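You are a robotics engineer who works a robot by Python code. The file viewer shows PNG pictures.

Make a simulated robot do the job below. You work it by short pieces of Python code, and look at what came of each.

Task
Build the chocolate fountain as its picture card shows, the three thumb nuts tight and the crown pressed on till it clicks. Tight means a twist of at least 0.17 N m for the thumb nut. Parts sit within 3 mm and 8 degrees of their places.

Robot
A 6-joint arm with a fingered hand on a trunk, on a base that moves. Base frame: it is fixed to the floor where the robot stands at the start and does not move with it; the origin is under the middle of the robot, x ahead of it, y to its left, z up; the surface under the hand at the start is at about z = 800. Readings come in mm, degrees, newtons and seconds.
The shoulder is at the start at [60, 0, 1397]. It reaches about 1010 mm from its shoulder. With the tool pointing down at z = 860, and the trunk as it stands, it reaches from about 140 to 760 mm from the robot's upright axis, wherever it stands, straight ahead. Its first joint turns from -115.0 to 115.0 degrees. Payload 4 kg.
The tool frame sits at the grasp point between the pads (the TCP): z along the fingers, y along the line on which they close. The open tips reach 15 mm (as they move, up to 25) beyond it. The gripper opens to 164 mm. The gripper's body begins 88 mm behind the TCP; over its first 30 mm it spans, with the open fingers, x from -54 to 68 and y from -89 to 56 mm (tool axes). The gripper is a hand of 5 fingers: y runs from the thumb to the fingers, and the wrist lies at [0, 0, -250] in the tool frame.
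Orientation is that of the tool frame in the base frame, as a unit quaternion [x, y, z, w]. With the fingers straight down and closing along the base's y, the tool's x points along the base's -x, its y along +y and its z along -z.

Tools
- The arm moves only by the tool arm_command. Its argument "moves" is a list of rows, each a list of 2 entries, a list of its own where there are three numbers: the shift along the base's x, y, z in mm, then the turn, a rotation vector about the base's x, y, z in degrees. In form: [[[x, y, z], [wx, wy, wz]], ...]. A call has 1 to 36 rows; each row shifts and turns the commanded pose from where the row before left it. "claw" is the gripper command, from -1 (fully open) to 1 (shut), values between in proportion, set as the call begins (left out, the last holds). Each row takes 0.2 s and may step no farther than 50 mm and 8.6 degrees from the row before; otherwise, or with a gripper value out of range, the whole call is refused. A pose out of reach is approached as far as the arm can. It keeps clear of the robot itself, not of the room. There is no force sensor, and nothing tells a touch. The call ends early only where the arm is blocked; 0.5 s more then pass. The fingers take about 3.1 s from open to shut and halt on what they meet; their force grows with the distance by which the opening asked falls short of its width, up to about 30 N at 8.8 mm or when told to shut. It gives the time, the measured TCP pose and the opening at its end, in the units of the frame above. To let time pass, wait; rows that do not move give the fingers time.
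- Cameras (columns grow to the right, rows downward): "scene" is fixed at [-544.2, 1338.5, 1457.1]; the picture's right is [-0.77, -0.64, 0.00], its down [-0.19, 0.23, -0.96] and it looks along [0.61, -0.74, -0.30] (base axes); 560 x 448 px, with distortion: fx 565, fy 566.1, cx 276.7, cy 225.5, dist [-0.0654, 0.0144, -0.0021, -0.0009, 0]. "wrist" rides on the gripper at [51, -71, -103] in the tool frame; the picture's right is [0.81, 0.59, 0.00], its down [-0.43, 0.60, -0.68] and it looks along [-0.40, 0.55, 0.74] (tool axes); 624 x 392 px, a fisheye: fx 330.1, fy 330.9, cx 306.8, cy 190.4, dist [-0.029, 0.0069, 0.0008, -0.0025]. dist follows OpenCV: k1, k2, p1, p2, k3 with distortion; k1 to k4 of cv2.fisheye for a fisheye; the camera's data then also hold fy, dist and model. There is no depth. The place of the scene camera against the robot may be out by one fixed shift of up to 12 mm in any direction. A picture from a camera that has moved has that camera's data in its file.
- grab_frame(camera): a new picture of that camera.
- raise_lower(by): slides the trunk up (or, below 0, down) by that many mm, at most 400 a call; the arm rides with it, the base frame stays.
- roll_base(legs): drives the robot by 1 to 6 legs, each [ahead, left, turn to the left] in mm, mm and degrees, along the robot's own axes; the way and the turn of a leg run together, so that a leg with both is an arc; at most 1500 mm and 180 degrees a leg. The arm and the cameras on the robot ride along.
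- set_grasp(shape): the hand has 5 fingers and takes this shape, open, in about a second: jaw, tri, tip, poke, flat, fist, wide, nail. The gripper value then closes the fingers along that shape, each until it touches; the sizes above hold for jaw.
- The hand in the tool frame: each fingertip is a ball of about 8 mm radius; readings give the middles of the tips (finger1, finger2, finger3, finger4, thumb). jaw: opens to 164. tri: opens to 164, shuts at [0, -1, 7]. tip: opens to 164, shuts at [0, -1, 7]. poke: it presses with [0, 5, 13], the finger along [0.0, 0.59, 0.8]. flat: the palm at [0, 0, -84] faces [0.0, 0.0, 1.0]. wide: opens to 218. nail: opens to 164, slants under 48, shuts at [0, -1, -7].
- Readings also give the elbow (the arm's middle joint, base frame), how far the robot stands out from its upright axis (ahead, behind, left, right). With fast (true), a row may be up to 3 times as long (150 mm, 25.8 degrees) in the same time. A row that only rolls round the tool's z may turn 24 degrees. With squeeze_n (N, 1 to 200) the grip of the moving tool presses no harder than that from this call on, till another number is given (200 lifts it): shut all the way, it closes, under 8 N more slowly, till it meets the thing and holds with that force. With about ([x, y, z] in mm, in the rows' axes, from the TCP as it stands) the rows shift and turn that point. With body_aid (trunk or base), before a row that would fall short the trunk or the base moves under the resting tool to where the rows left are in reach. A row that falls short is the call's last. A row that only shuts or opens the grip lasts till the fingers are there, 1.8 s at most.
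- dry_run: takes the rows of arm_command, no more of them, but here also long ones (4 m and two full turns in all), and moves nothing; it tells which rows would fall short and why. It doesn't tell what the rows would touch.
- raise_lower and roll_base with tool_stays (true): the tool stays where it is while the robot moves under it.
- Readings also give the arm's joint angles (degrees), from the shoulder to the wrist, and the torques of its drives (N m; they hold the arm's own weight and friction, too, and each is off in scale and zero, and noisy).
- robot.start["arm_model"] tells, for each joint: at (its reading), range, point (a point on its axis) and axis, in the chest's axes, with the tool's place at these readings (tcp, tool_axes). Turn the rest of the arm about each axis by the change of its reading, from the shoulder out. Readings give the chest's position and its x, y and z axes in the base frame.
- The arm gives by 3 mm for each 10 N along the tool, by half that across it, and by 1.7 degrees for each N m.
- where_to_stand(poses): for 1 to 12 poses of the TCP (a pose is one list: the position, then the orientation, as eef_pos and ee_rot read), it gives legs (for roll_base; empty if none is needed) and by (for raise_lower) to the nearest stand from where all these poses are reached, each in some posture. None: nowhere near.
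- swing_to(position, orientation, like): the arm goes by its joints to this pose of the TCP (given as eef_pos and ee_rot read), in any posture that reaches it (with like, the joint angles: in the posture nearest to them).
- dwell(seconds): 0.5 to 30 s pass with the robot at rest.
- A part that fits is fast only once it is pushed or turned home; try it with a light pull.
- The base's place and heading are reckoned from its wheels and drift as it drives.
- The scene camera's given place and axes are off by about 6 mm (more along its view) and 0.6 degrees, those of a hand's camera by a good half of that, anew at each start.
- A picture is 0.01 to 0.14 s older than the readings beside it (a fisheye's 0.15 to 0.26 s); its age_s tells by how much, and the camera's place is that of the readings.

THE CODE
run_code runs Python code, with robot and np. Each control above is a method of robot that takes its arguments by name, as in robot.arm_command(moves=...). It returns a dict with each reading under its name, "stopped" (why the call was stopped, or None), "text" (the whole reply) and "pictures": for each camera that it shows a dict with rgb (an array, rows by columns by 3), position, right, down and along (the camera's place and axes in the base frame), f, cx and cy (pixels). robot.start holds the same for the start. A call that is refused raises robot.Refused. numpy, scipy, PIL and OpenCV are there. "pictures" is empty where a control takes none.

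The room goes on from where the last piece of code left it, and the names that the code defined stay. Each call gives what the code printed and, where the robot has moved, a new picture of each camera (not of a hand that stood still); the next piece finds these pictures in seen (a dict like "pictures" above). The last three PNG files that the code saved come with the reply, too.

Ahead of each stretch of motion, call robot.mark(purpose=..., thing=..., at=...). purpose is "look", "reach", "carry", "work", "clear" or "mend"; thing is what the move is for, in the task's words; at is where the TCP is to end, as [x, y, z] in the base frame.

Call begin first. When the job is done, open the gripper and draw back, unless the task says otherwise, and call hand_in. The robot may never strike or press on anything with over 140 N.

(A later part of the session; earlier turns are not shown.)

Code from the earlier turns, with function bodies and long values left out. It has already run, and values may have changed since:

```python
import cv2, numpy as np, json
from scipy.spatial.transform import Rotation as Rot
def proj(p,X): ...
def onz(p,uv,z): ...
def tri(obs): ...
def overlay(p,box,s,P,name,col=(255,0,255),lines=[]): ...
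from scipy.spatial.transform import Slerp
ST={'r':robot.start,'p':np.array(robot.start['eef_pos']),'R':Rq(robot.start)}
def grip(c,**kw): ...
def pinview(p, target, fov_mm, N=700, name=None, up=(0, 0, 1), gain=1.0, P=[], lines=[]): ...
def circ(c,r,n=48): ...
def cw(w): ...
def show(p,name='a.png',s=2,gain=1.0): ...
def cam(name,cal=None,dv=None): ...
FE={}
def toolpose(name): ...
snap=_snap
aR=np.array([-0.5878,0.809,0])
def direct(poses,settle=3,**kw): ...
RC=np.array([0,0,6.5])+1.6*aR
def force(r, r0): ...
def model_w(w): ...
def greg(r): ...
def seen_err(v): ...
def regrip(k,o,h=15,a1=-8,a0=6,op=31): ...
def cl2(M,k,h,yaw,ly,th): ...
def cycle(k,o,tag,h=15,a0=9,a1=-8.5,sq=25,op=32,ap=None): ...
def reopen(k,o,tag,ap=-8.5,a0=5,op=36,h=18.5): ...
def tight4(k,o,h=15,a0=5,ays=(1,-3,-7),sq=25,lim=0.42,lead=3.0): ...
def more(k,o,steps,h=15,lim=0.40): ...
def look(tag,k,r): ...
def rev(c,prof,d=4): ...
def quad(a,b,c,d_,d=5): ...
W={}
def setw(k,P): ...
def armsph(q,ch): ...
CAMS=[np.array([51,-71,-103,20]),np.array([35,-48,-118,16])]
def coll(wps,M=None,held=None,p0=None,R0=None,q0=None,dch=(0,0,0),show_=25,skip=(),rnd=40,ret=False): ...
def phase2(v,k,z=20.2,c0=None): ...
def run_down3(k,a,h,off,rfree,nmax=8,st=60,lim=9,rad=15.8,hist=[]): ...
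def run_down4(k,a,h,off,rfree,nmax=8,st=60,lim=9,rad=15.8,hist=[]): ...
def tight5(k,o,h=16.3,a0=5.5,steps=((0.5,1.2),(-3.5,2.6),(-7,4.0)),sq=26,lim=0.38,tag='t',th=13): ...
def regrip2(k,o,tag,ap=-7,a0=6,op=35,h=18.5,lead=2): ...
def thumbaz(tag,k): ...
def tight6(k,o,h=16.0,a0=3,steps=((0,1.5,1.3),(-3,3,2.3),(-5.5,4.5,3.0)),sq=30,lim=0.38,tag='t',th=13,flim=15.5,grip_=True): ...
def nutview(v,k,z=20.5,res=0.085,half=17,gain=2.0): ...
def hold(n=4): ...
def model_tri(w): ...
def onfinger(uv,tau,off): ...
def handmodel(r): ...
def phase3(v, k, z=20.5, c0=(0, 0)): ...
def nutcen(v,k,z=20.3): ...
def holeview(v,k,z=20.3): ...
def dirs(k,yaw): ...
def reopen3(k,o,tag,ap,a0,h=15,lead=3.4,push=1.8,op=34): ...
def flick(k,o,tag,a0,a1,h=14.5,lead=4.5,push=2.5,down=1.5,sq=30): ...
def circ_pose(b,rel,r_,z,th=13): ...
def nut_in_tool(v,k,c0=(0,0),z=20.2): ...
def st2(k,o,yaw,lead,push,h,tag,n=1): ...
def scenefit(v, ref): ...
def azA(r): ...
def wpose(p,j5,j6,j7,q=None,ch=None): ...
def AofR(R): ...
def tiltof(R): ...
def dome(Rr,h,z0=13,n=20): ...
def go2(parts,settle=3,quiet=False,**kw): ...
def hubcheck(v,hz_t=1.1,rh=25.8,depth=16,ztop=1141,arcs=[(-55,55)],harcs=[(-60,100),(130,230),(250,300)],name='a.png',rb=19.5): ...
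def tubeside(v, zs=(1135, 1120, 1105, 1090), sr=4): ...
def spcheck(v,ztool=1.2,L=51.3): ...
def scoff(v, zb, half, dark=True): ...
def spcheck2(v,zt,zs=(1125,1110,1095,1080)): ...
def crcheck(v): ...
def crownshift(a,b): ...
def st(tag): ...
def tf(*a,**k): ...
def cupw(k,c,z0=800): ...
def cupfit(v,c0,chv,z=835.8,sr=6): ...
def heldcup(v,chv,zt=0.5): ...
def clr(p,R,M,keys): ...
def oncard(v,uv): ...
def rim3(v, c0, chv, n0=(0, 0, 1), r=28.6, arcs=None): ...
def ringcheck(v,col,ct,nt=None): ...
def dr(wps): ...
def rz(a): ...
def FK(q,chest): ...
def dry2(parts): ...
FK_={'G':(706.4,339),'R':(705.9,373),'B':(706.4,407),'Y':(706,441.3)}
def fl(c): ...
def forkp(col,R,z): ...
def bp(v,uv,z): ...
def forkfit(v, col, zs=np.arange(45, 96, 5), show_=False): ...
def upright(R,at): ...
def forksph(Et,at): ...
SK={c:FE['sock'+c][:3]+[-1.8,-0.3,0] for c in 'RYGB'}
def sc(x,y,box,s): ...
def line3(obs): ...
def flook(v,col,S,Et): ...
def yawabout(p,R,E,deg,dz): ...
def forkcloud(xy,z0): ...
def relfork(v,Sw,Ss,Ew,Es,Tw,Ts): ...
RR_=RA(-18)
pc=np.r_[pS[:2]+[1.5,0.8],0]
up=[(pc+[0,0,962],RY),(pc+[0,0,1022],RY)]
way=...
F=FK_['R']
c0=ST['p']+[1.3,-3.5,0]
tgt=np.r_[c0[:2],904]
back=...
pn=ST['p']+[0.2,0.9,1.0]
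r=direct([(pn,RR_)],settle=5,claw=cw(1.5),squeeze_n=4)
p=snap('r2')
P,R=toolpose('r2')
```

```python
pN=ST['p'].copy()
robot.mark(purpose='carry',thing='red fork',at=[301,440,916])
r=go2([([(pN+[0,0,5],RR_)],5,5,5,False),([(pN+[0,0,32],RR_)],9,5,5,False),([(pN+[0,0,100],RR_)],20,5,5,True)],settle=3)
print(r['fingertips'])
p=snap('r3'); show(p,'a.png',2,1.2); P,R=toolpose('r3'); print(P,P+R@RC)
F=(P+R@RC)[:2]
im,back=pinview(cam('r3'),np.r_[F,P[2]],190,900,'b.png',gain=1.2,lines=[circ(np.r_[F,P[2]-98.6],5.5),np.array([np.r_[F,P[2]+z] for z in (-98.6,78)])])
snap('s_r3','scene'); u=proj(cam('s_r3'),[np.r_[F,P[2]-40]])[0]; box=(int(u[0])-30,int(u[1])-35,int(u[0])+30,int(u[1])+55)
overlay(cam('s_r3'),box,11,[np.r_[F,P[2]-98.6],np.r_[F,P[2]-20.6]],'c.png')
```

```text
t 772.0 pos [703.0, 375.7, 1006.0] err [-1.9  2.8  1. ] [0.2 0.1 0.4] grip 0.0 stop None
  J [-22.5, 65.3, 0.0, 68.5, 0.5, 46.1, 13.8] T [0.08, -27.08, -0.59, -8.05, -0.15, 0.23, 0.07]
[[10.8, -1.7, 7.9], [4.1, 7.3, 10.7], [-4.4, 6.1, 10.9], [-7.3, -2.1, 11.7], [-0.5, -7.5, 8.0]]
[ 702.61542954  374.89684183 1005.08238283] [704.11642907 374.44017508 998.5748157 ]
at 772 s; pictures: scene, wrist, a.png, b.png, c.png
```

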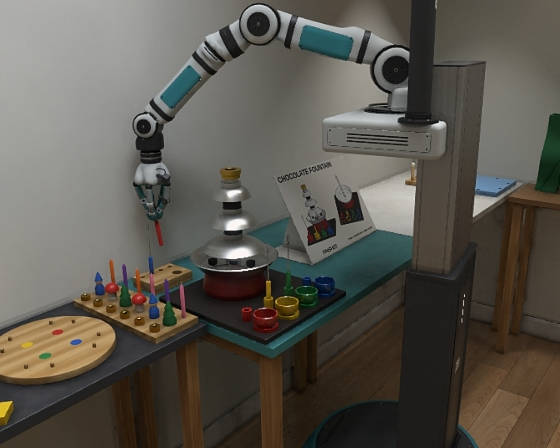

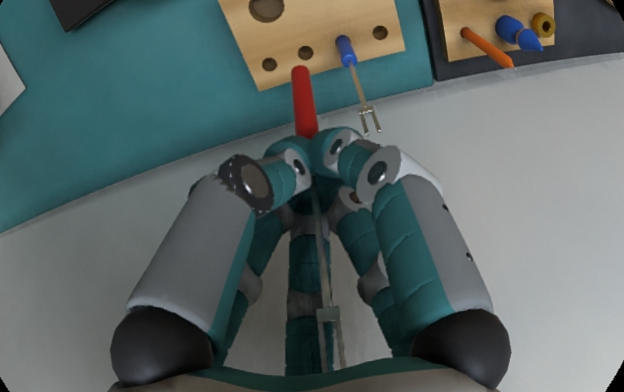

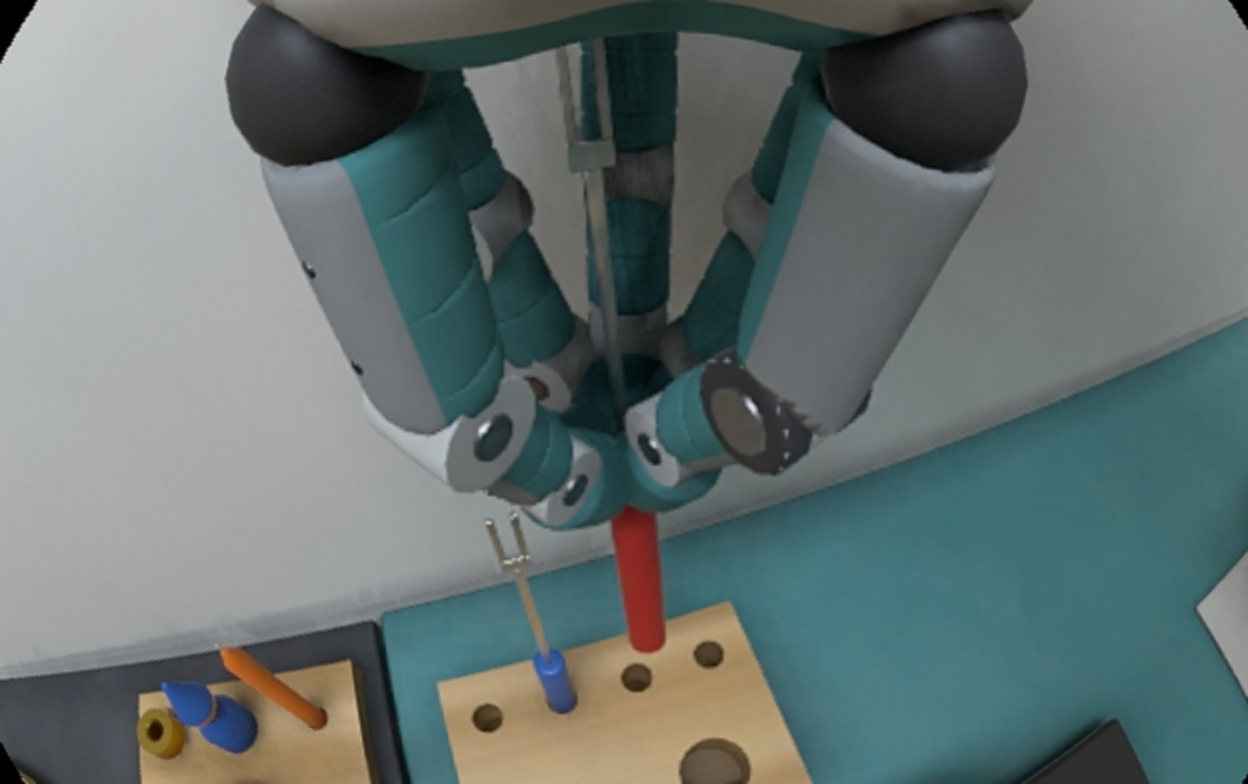

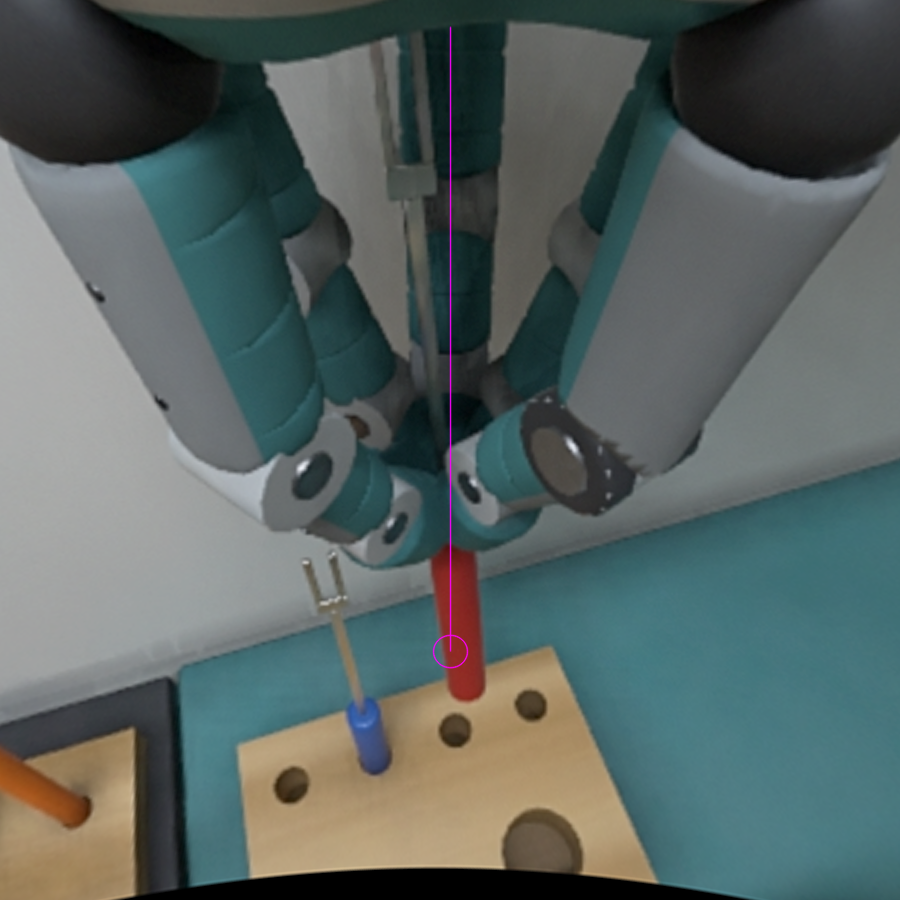

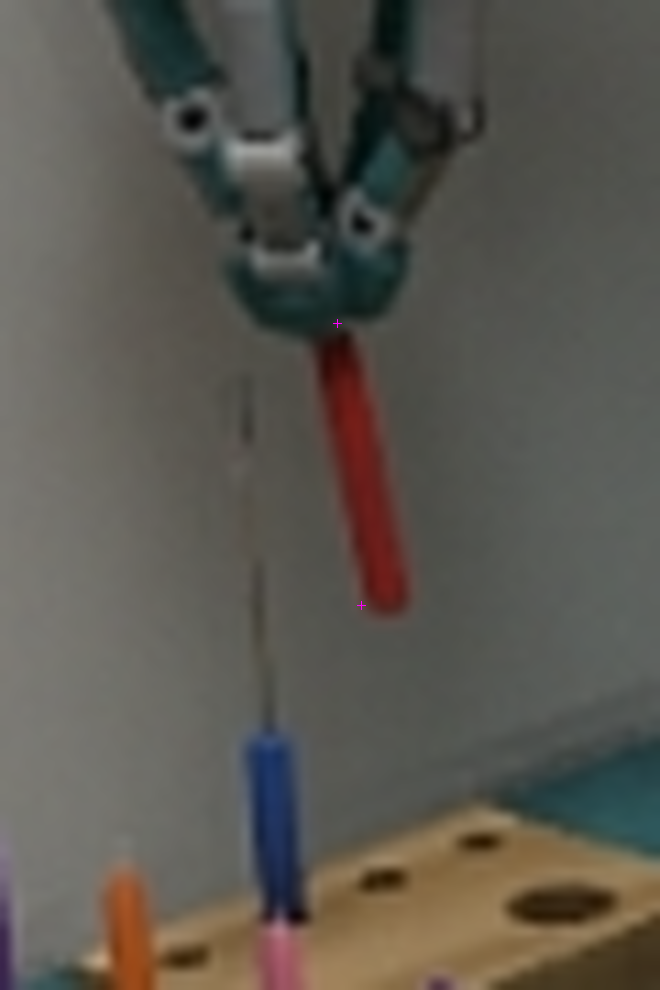

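```python
cw_,cs_=cam('r3'),cam('s_r3')
Hw=onz(cw_,np.array([back(455,730)]),826)[0]; dS=sc(382,880,box,11)-proj(cs_,[Hw])[0]; print(Hw,dS)
a,s_=line3([(cw_,[back(467,684),back(413,200)]),(cs_,[sc(338,345,box,11),sc(386,600,box,11)])]); print(a,s_,np.degrees(np.arccos(-a[2])))
E,res=tri([(cw_,back(467,684)),(cs_,sc(387,606,box,11)-dS)]); print(E,res)
Et=R.T@(E-P); at=R.T@a; print(Et,at,Et-at*90)
RRu=upright(RR_,at); print(tiltof(RRu))
SR=SK['R']+[0,2,0]
hov=SR+[0,0,16]-RRu@Et+[1,0.5,0.5]; print(hov)
W.pop('forkR',None); pN=ST['p'].copy()
wayR=[((655,385,1025),RR_),((590,490,1035),RR_),((450,515,1030),RR_),((345,475,1005),RRu),(hov+[5,5,18],RRu),(hov,RRu)]
q=coll(wayR,M=model_w(2),held=forksph(Et,at),show_=50,rnd=40)
q=coll([(hov-[0,0,47],RRu)],M=model_w(30),p0=hov,R0=RRu,q0=q,show_=50)
dry2([(wayR,38,6,40,True)])
```

```text
[704.95668374 371.99383518 826.        ] [-0.7879555  -0.34216235]
[-0.10433644 -0.04208821 -0.99365109] 0.4133962266680259 6.459772428726828
[691.83756289 372.83530777 907.47843946] [array([0.2, 0.1]), array([ 0., -0.])]
[  0.99187131 -10.63967503  97.63583154] [-0.01162215 -0.10989943  0.99387476] [ 2.03786486 -0.74872605  8.18710306]
(np.float64(6.344845987697186), np.float64(-155.96325991577967))
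[302.97275649 439.03622474 959.86061764]
end [-62.  50. 117. -27.  10.  81.] min [-62.  47.  70. -27.  10.  15.] max [-23.  65. 117.   0.  46.  81.] step 3.0 err 0.0
  forkYs/hand 11 @[303, 439, 960]; sockR/hand 17 @[303, 439, 960]; forkB/hand 22 @[696, 375, 1009]; cupRp/hand 29 @[303, 439, 960]; wall/hand 29 @[696, 375, 1009]; candles/hand 33 @[439, 508, 1026]; wall/arm 43 @[696, 375, 1009]; ringR/hand 46 @[303, 439, 960]
end [-62.  58. 113. -39.   7.  93.] min [-62.  52. 113. -39.   7.  83.] max [-62.  58. 116. -29.  10.  93.] step 2.9 err 0.0
  forkYs/hand 9 @[303, 439, 950]; bowl/hand 33 @[303, 439, 913]; cupRp/hand 43 @[303, 439, 913]; sockR/hand 50 @[303, 439, 913]
15 every row is in reach
at 772 s; pictures: scene, wrist
```

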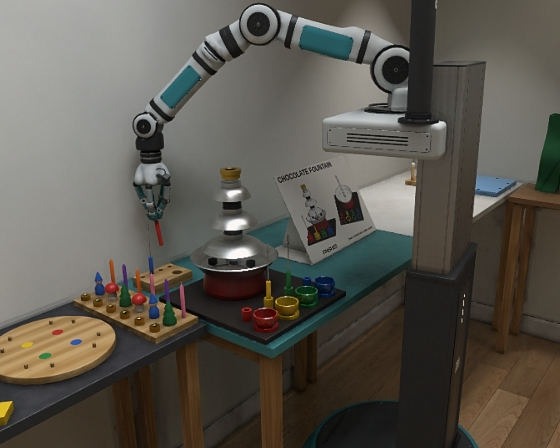

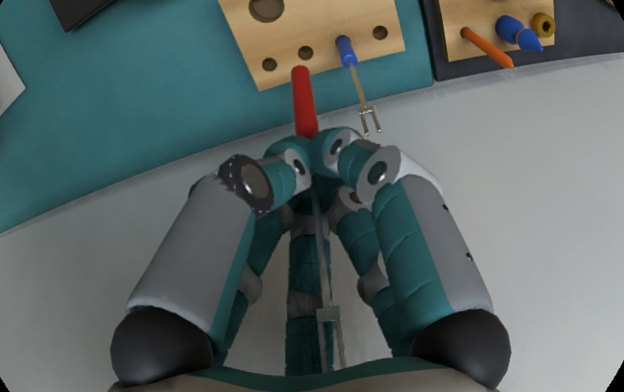

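```python
def nearest(k,p,R,M):
    M=np.vstack([M,CAMS]); H=p+(M[:,:3]+1.6*aR)@R.T; d,i=W[k].query(H); d=d-M[:,3]; o=np.argsort(d)[:4]
    for j in o: print(round(d[j],1),'sphere',np.round(M[j],0),'pt',np.round(W[k].data[i[j]]))
nearest('forkYs',hov,RRu,model_w(2)); print(); nearest('forkYs',hov-[0,0,45],RRu,model_w(2)); print(); nearest('forkYs',hov-[0,0,45],RRu,model_w(30))
```

```text
11.2 sphere [-52. -17. -43.  10.] pt [301. 362. 992.]
11.2 sphere [-52. -17. -43.  10.] pt [301. 362. 992.]
13.8 sphere [-49. -16. -37.  10.] pt [301. 362. 992.]
17.0 sphere [-50. -16. -52.  10.] pt [301. 362. 992.]

11.3 sphere [-50. -16. -52.  10.] pt [301. 362. 966.]
12.6 sphere [-49. -16. -61.  10.] pt [301. 362. 972.]
12.7 sphere [-52. -17. -43.  10.] pt [301. 362. 966.]
12.7 sphere [-52. -17. -43.  10.] pt [301. 362. 966.]

10.5 sphere [-51. -17. -52.  10.] pt [301. 362. 966.]
11.8 sphere [-53. -17. -43.  10.] pt [301. 362. 966.]
11.8 sphere [-53. -17. -43.  10.] pt [301. 362. 966.]
12.0 sphere [-49. -16. -61.  10.] pt [301. 362. 972.]
at 772 s; pictures: none, as the robot has not moved
```

```python
r=go2([(wayR,38,6,40,True)],settle=3)
print(r['fingertips'])
P,R,back,box=flook('r4','R',SR,Et)
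```

```text
t 775.7 pos [301.0, 441.0, 959.5] err [-2.   2.  -0.4] [0.1 0.3 0.3] grip 0.0 stop None
  J [-62.6, 50.0, 0.0, 116.5, -25.4, 10.1, 79.2] T [0.34, -20.84, -0.99, -3.64, 0.02, 0.13, 0.01]
[[10.8, -1.7, 7.9], [4.1, 7.3, 10.7], [-4.4, 6.1, 10.9], [-7.3, -2.1, 11.7], [-0.5, -7.5, 8.0]]
[299.9 441.1 960.1] [298.8 443.2 861.9]
at 776 s; pictures: scene, wrist, a.png, b.png, c.png
```

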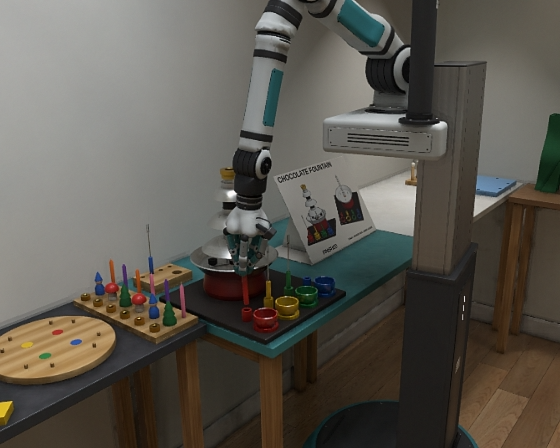

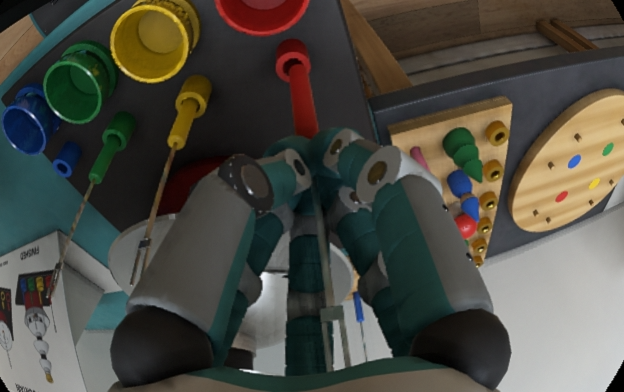

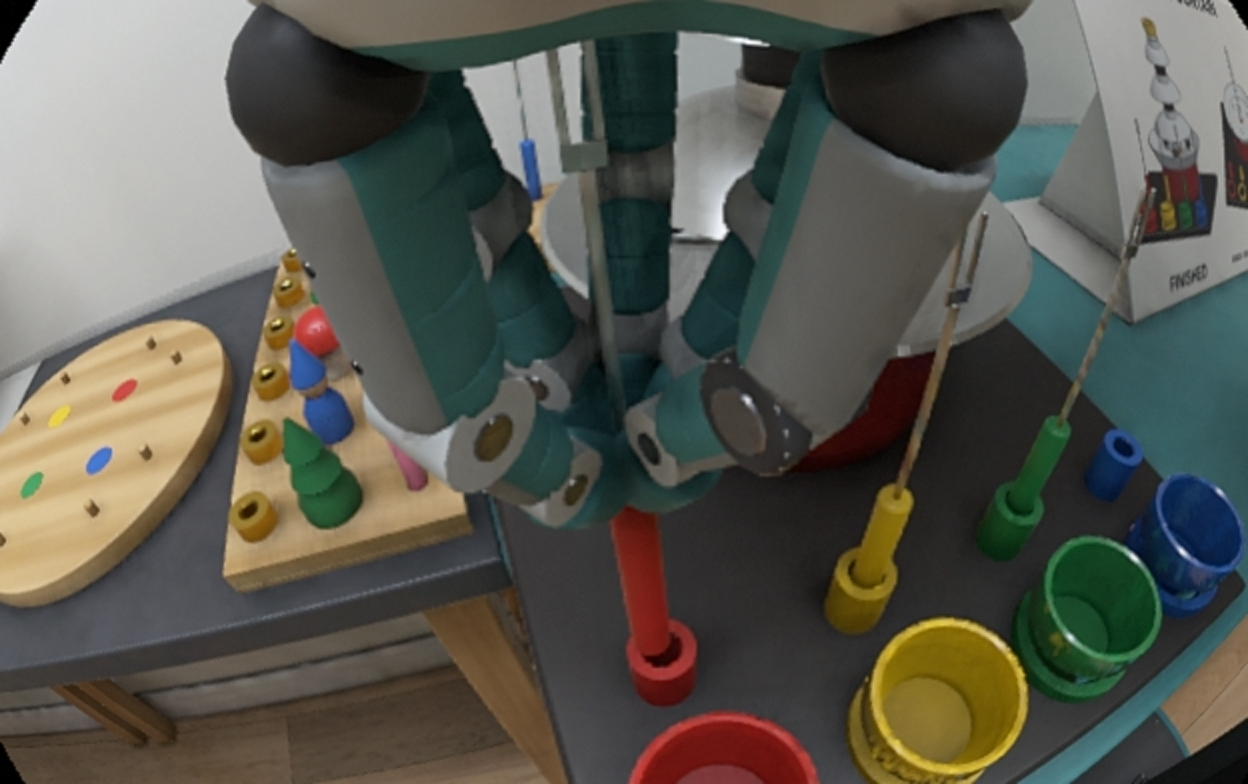

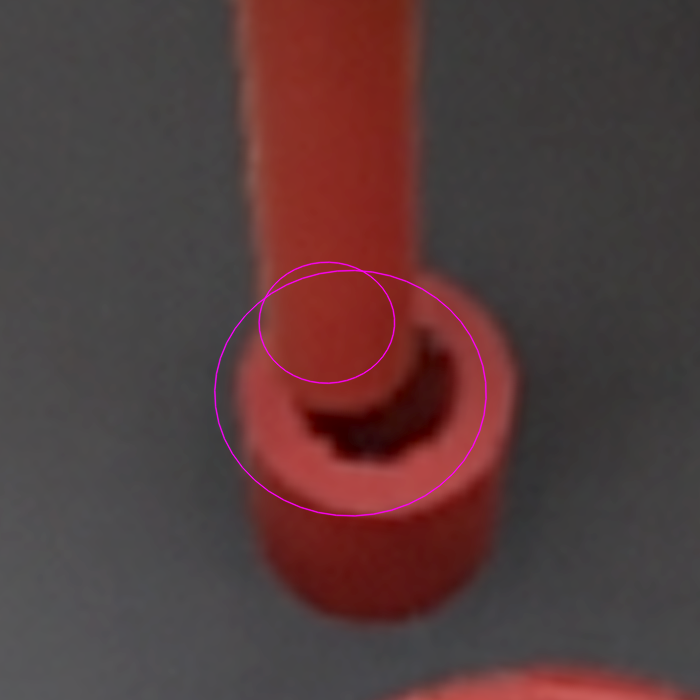

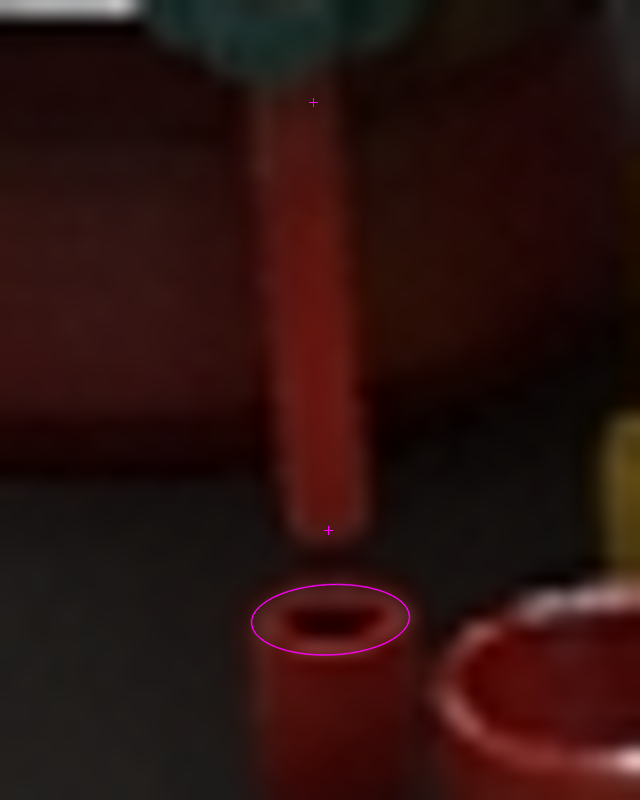

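```python
def a2uv(x,y): return np.array([623.5,391.5])-np.array([x,y])/2+0.25-0.25
S_,E_,a=relfork('r4',back(377,388),sc(332,621,box,16),back(343,352),sc(329,535,box,16),a2uv(586,170),sc(296,110,box,16))
print(P+R@np.array([2.0,-0.7,8.2]), (E_-(P+R@np.array([2.0,-0.7,8.2])))/90)
im=cam('s_r4')['rgb'][box[1]:box[3],box[0]:box[2]].astype(float)
red=im[...,0]-0.5*(im[...,1]+im[...,2])
np.set_printoptions(linewidth=200)
print(np.round(im[28:46,13:28,0]).astype(int))
```

```text
S [301.  438.3 845.3] E-S [-4.   4.1 17.1] [array([0.2, 0.1]), array([ 0., -0.])] axis [-0.047 -0.007 -0.999] 2.7 0.57
[299.41718434 443.20139058 951.86813886] [-0.02601935 -0.00910356 -0.99359131]
[[ 20  20  20  24  56  87  94  97  90  70  28  12  11  15  14]
 [ 16  19  20  23  58  87  92  96  90  69  29  17  15  15  13]
 [ 21  21  23  24  46  83  91  92  87  73  32  19  16  16  16]
 [ 21  20  21  24  41  82  87  90  85  74  32  18  16  17  17]
 [ 21  21  21  24  32  77  82  85  82  69  31  21  18  19  18]
 [ 22  21  23  24  28  52  69  70  63  44  25  21  20  20  20]
 [ 22  24  24  23  28  33  36  36  34  27  25  22  20  21  20]
 [ 23  24  25  27  30  33  33  34  35  32  28  26  24  23  21]
 [ 25  26  28  31  41  57  62  62  68  58  53  41  30  26  21]
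 [ 27  29  36  54  75  84  81  79  83  84  87  82  53  29  25]
 [ 28  31  47  82  83  58  47  43  45  52  70 103  80  36  27]
 [ 27  33  54  90  95  73  50  45  46  69 104 106  72  37  29]
 [ 28  33  51  82  87 105 115 113 110 107  93  72  62  42  45]
 [ 30  31  47  76  81  84  82  81  78  75  73  70  64  53  69]
 [ 28  32  45  72  79  81  79  75  72  73  71  67  63  57  83]
 [ 28  33  46  71  76  79  77  75  71  69  68  66  59  62  99]
 [ 29  32  46  67  73  75  76  72  68  66  64  62  57  49  84]
 [ 30  31  42  59  68  72  72  68  67  64  60  56  52  48  61]]
at 776 s; pictures: none, as the robot has not moved
```

```python
P,R=toolpose('r4'); a=np.array([-0.035,-0.008,-1.]); a/=np.linalg.norm(a); Et=R.T@(E_-P); at=R.T@a
p0,R0=ST['p'].copy(),ST['R'].copy(); Ecmd=p0+R0@Et
Ru=Slerp([0,1],Rot.from_matrix([R0,upright(R0,at)]))(0.7).as_matrix()
p1=Ecmd-Ru@Et+[3.2,-3.0,-10]; print(p1-p0)
nearest('forkYs',p1,Ru,model_w(2))
r=go2([([(p1,Ru)],6,3,5,True)],settle=3)
P,R,back,box=flook('r5','R',S_,Et)
```

```text
[ 1.22262566 -3.5317821  -9.98264349]
5.9 sphere [-52. -17. -43.  10.] pt [301. 362. 990.]
5.9 sphere [-52. -17. -43.  10.] pt [301. 362. 990.]
8.5 sphere [-50. -16. -52.  10.] pt [301. 362. 992.]
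10.0 sphere [-49. -16. -37.  10.] pt [301. 362. 984.]
t 777.0 pos [302.5, 437.6, 948.6] err [-1.7  2.1 -1.3] [0.1 0.1 0.3] grip 0.0 stop None
  J [-62.9, 51.6, 0.0, 116.7, -40.2, 8.6, 94.2] T [-0.08, -21.63, -0.34, -3.32, 0.0, -0.02, -0.08]
[302.6 436.8 947.8] [302.1 438.8 850.2]
at 777 s; pictures: scene, wrist, a.png, b.png, c.png
```

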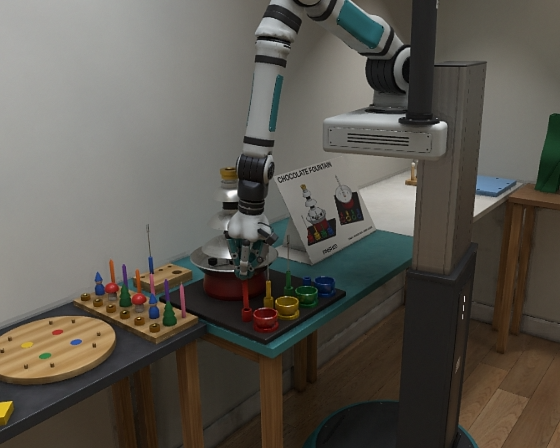

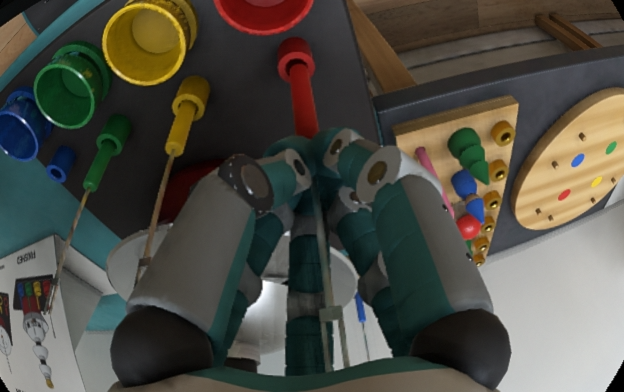

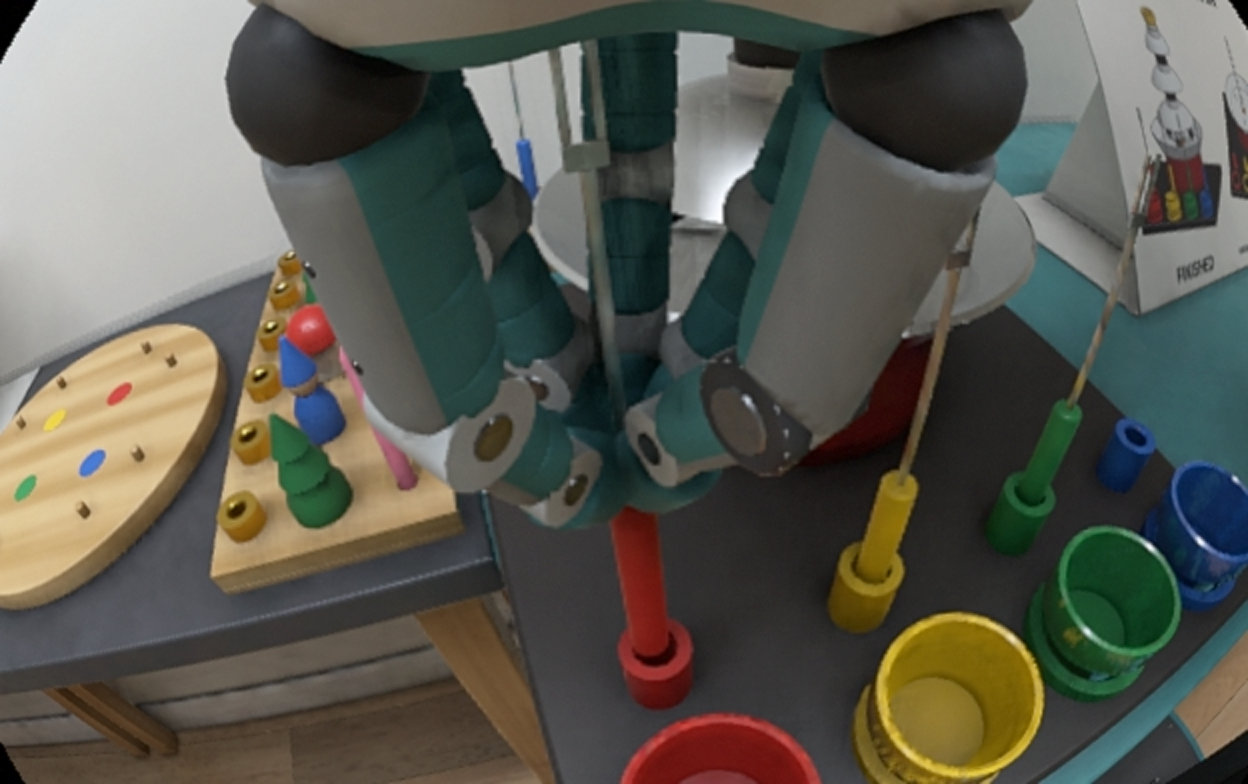

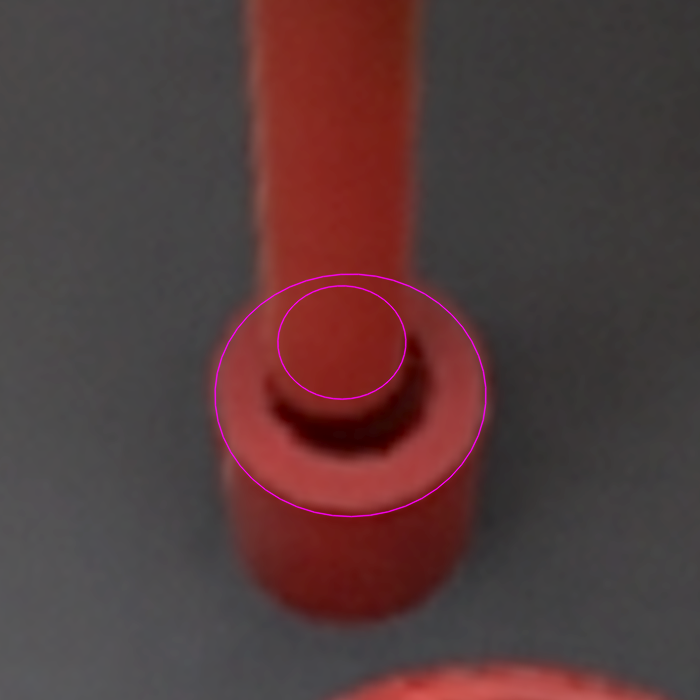

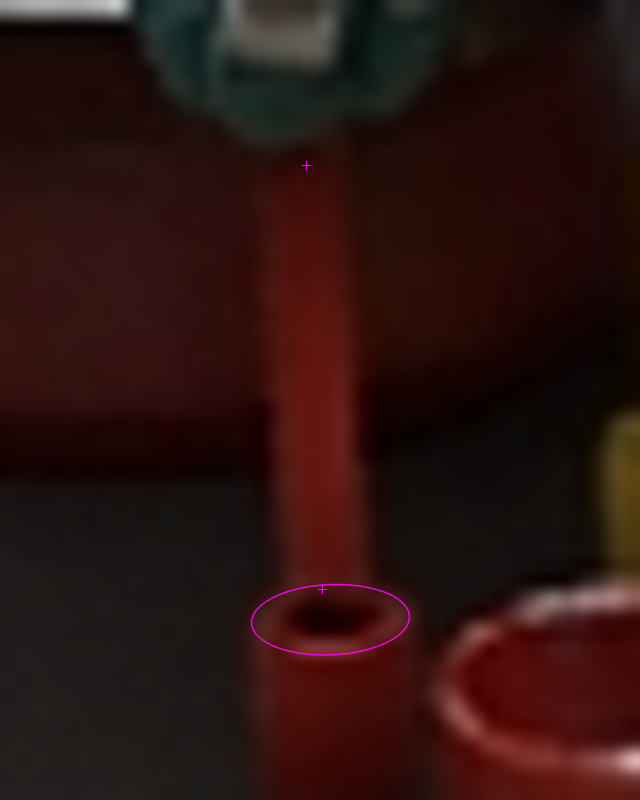

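```python
p1=ST['p']+[-0.1,-0.4,-16]
r0=ST['r']
r=go2([([(p1,ST['R'])],6,3,5,True)],settle=2)
print(force(r,r0),r['fingertips'])
P,R,back,box=flook('r6','R',S_,Et)
```

```text
t 778.2 pos [303.1, 435.9, 933.6] err [-1.   0.8 -0.3] [0.1 0.1 0.3] grip 0.0 stop None
  J [-62.8, 53.9, 0.0, 115.6, -45.5, 7.8, 99.4] T [0.13, -21.36, 0.2, -3.29, -0.14, -0.02, -0.01]
[-0.9 -0.4  1.5] [[10.8, -1.7, 7.9], [4.1, 7.3, 10.7], [-4.4, 6.1, 10.9], [-7.3, -2.1, 11.7], [-0.5, -7.5, 8.0]]
[303.5 436.4 934.3] [302.9 438.2 836.7]
at 778 s; pictures: scene, wrist, a.png, b.png, c.png
```

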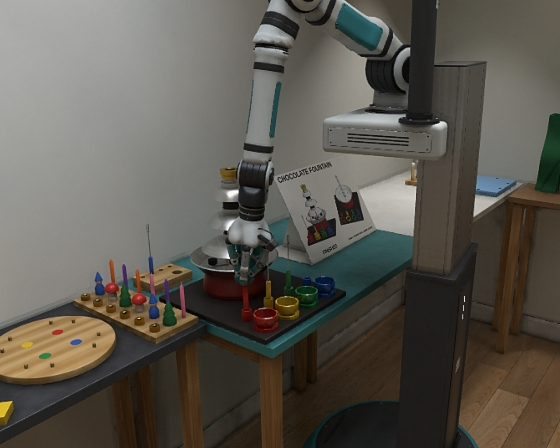

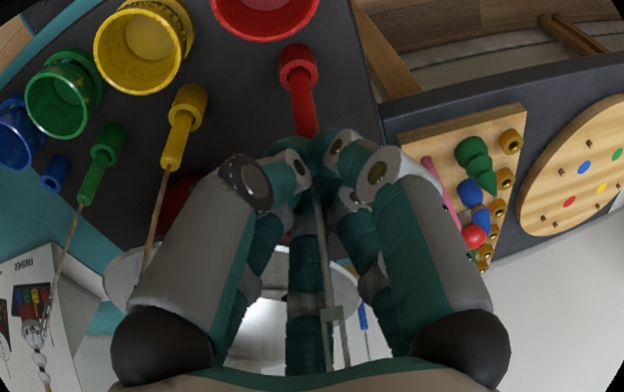

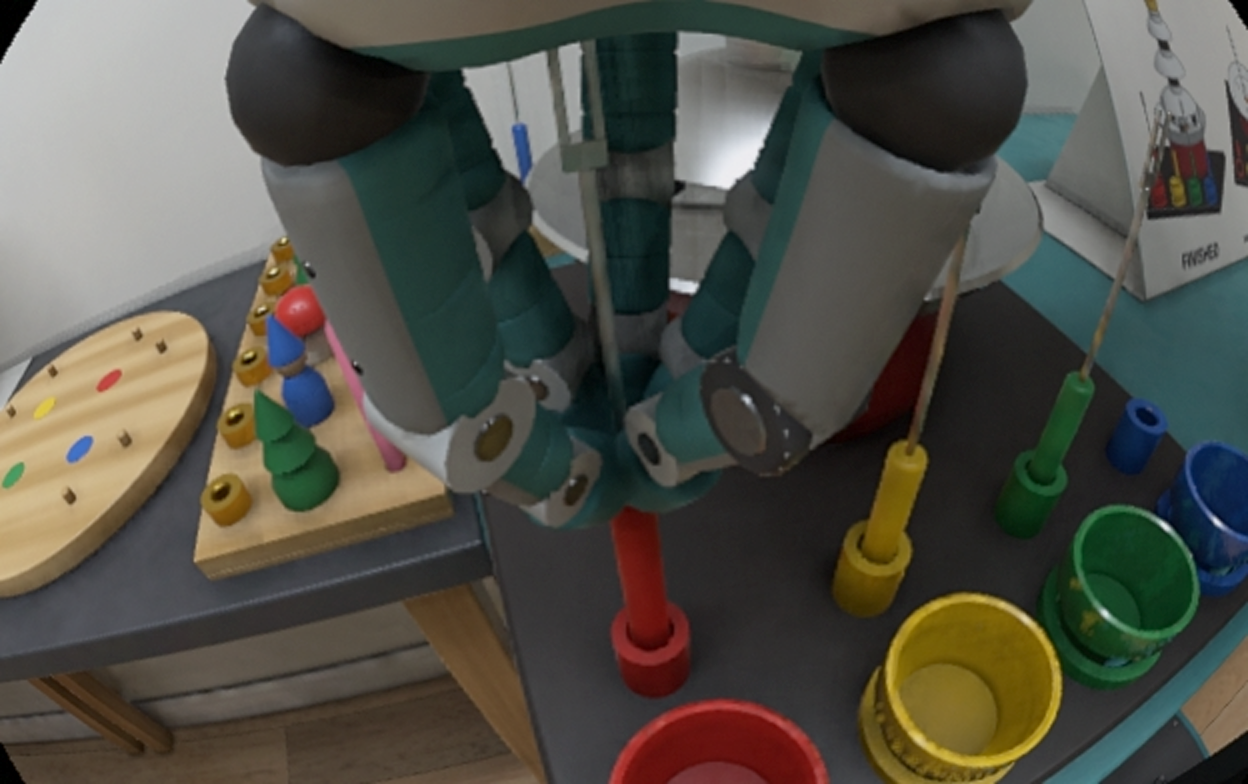

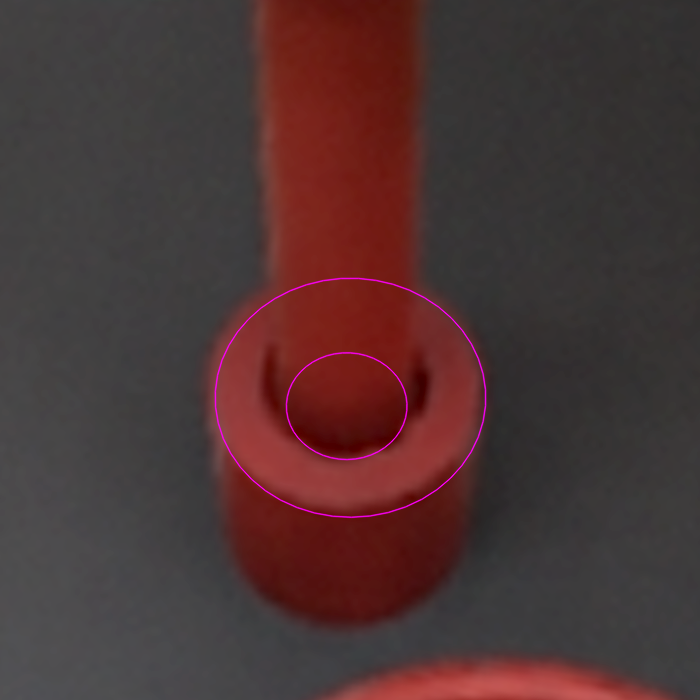

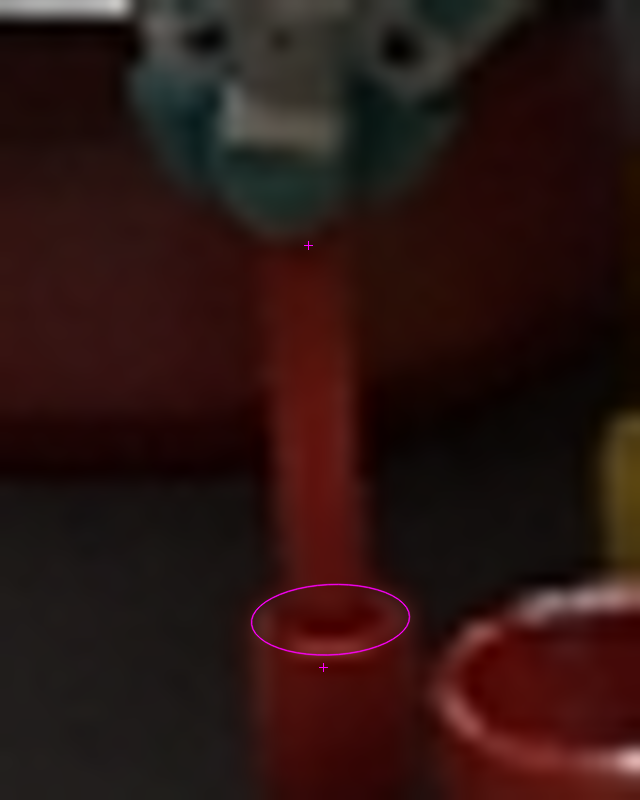

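```python
p1=ST['p']+[0,0,-20]
r0=ST['r']
r=go2([([(p1,ST['R'])],7,3,5,True)],settle=2)
print(force(r,r0),r['fingertips'])
P,R,back,box=flook('r7','R',S_,Et)
nearest('forkYs',P,R,model_w(24))
```

```text
t 779.7 pos [301.5, 435.2, 913.5] err [-2.6  0.1 -0.4] [0.1 0.1 0.3] grip 0.0 stop None
  J [-62.9, 57.2, 0.0, 113.8, -55.1, 6.7, 109.2] T [0.06, -19.43, -0.29, -2.2, -0.09, 0.08, 0.05]
[0.5 1.  3.1] [[10.8, -1.7, 7.9], [5.0, 7.3, 11.2], [-5.1, 5.6, 9.3], [-7.3, -2.3, 10.4], [-0.5, -7.5, 8.0]]
[300.6 435.9 912.8] [299.9 437.9 815.1]
8.8 sphere [-50. -16. -52.  10.] pt [301. 362. 966.]
9.8 sphere [-49. -16. -61.  10.] pt [301. 362. 970.]
10.6 sphere [-52. -17. -43.  10.] pt [301. 358. 952.]
10.6 sphere [-52. -17. -43.  10.] pt [301. 358. 952.]
at 780 s; pictures: scene, wrist, a.png, b.png, c.png
```

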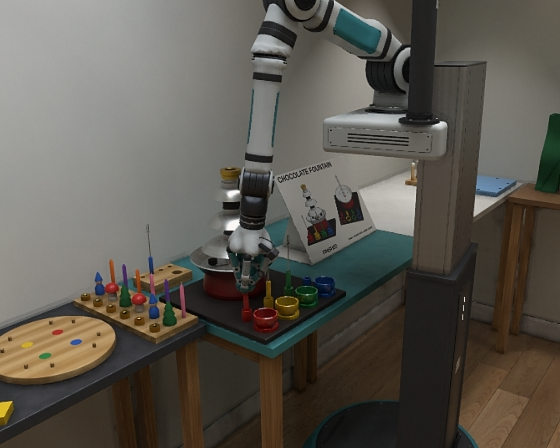

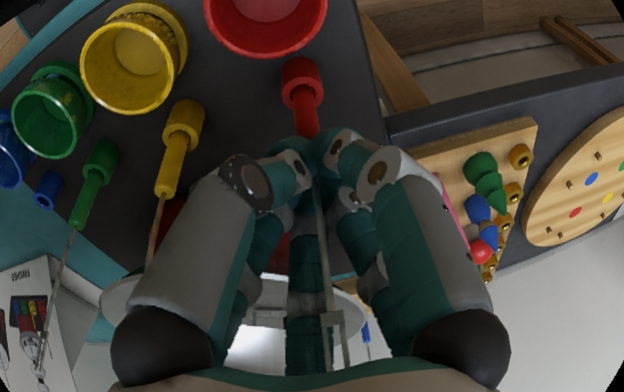

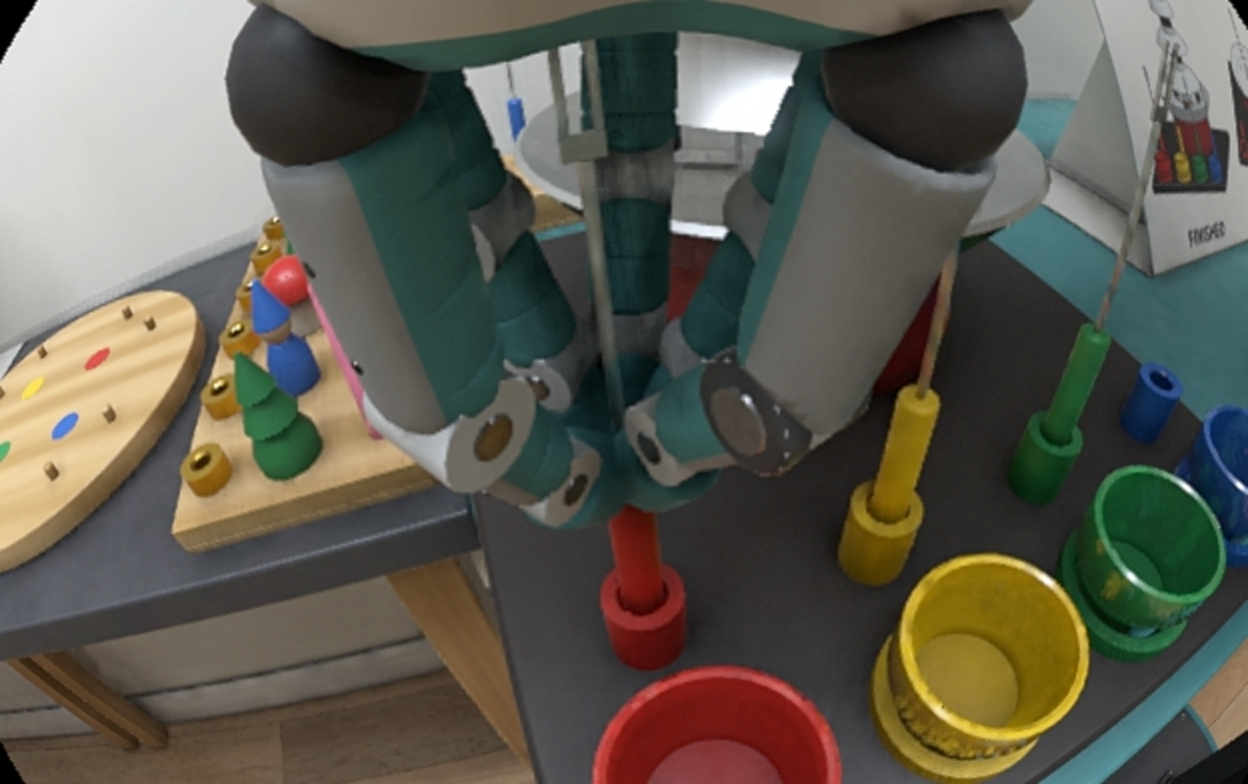

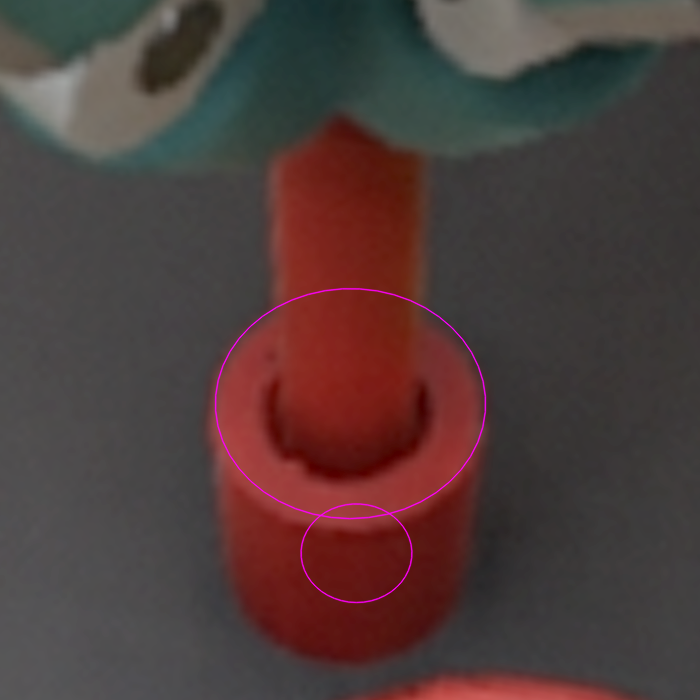

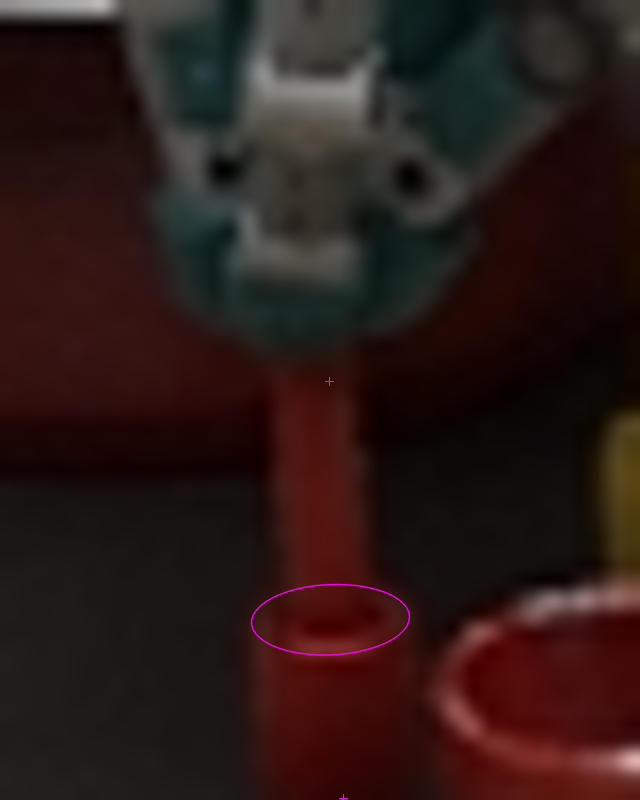

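```python
robot.mark(purpose='clear',thing='red fork',at=[302,439,1022])
r=grip(cw(25),squeeze_n=200)
p=snap('r8'); show(p,'a.png',2,1.2)
snap('s_r8','scene')
u=proj(cam('s_f5'),[FE['sockR'][:3]])[0]; box=(int(u[0])-25,int(u[1])-75,int(u[0])+55,int(u[1])+12)
overlay(cam('s_r8'),box,10,[FE['sockR'][:3]+[0,0,48],FE['sockR'][:3]+[0,0,148]],'c.png',lines=[circ(FE['sockR'][:3],12)])
S=S_
im,back=pinview(cam('r8'),S+[0,0,80],160,800,'b.png',gain=1.4,lines=[circ(np.r_[S[:2],893],5.5),circ(S,12),np.array([np.r_[S[:2],z] for z in (893,993)])])
P,R=toolpose('r8'); print(P,P+R@RC,ST['p'])
```

```text
t 781.0 pos [301.0, 436.0, 912.5] err [-3.1  0.9 -1.4] [0.2 0.1 0.1] grip 25.0 stop None
  J [-62.9, 57.3, 0.0, 113.8, -55.2, 6.7, 109.3] T [-0.47, -21.39, -0.89, -2.83, -0.15, 0.13, -0.05]
  tips [[19.3, -7.4, 6.8], [11.6, 15.9, 6.7], [-12.5, 17.9, 6.7], [-19.4, -6.9, 6.8], [-1.0, -21.0, 6.8]]
[301.41115787 436.21114048 913.18629339] [303.69757429 436.05710311 906.89673487] [304.09538214 435.10444264 913.87797415]
at 781 s; pictures: scene, wrist, a.png, c.png, b.png
```

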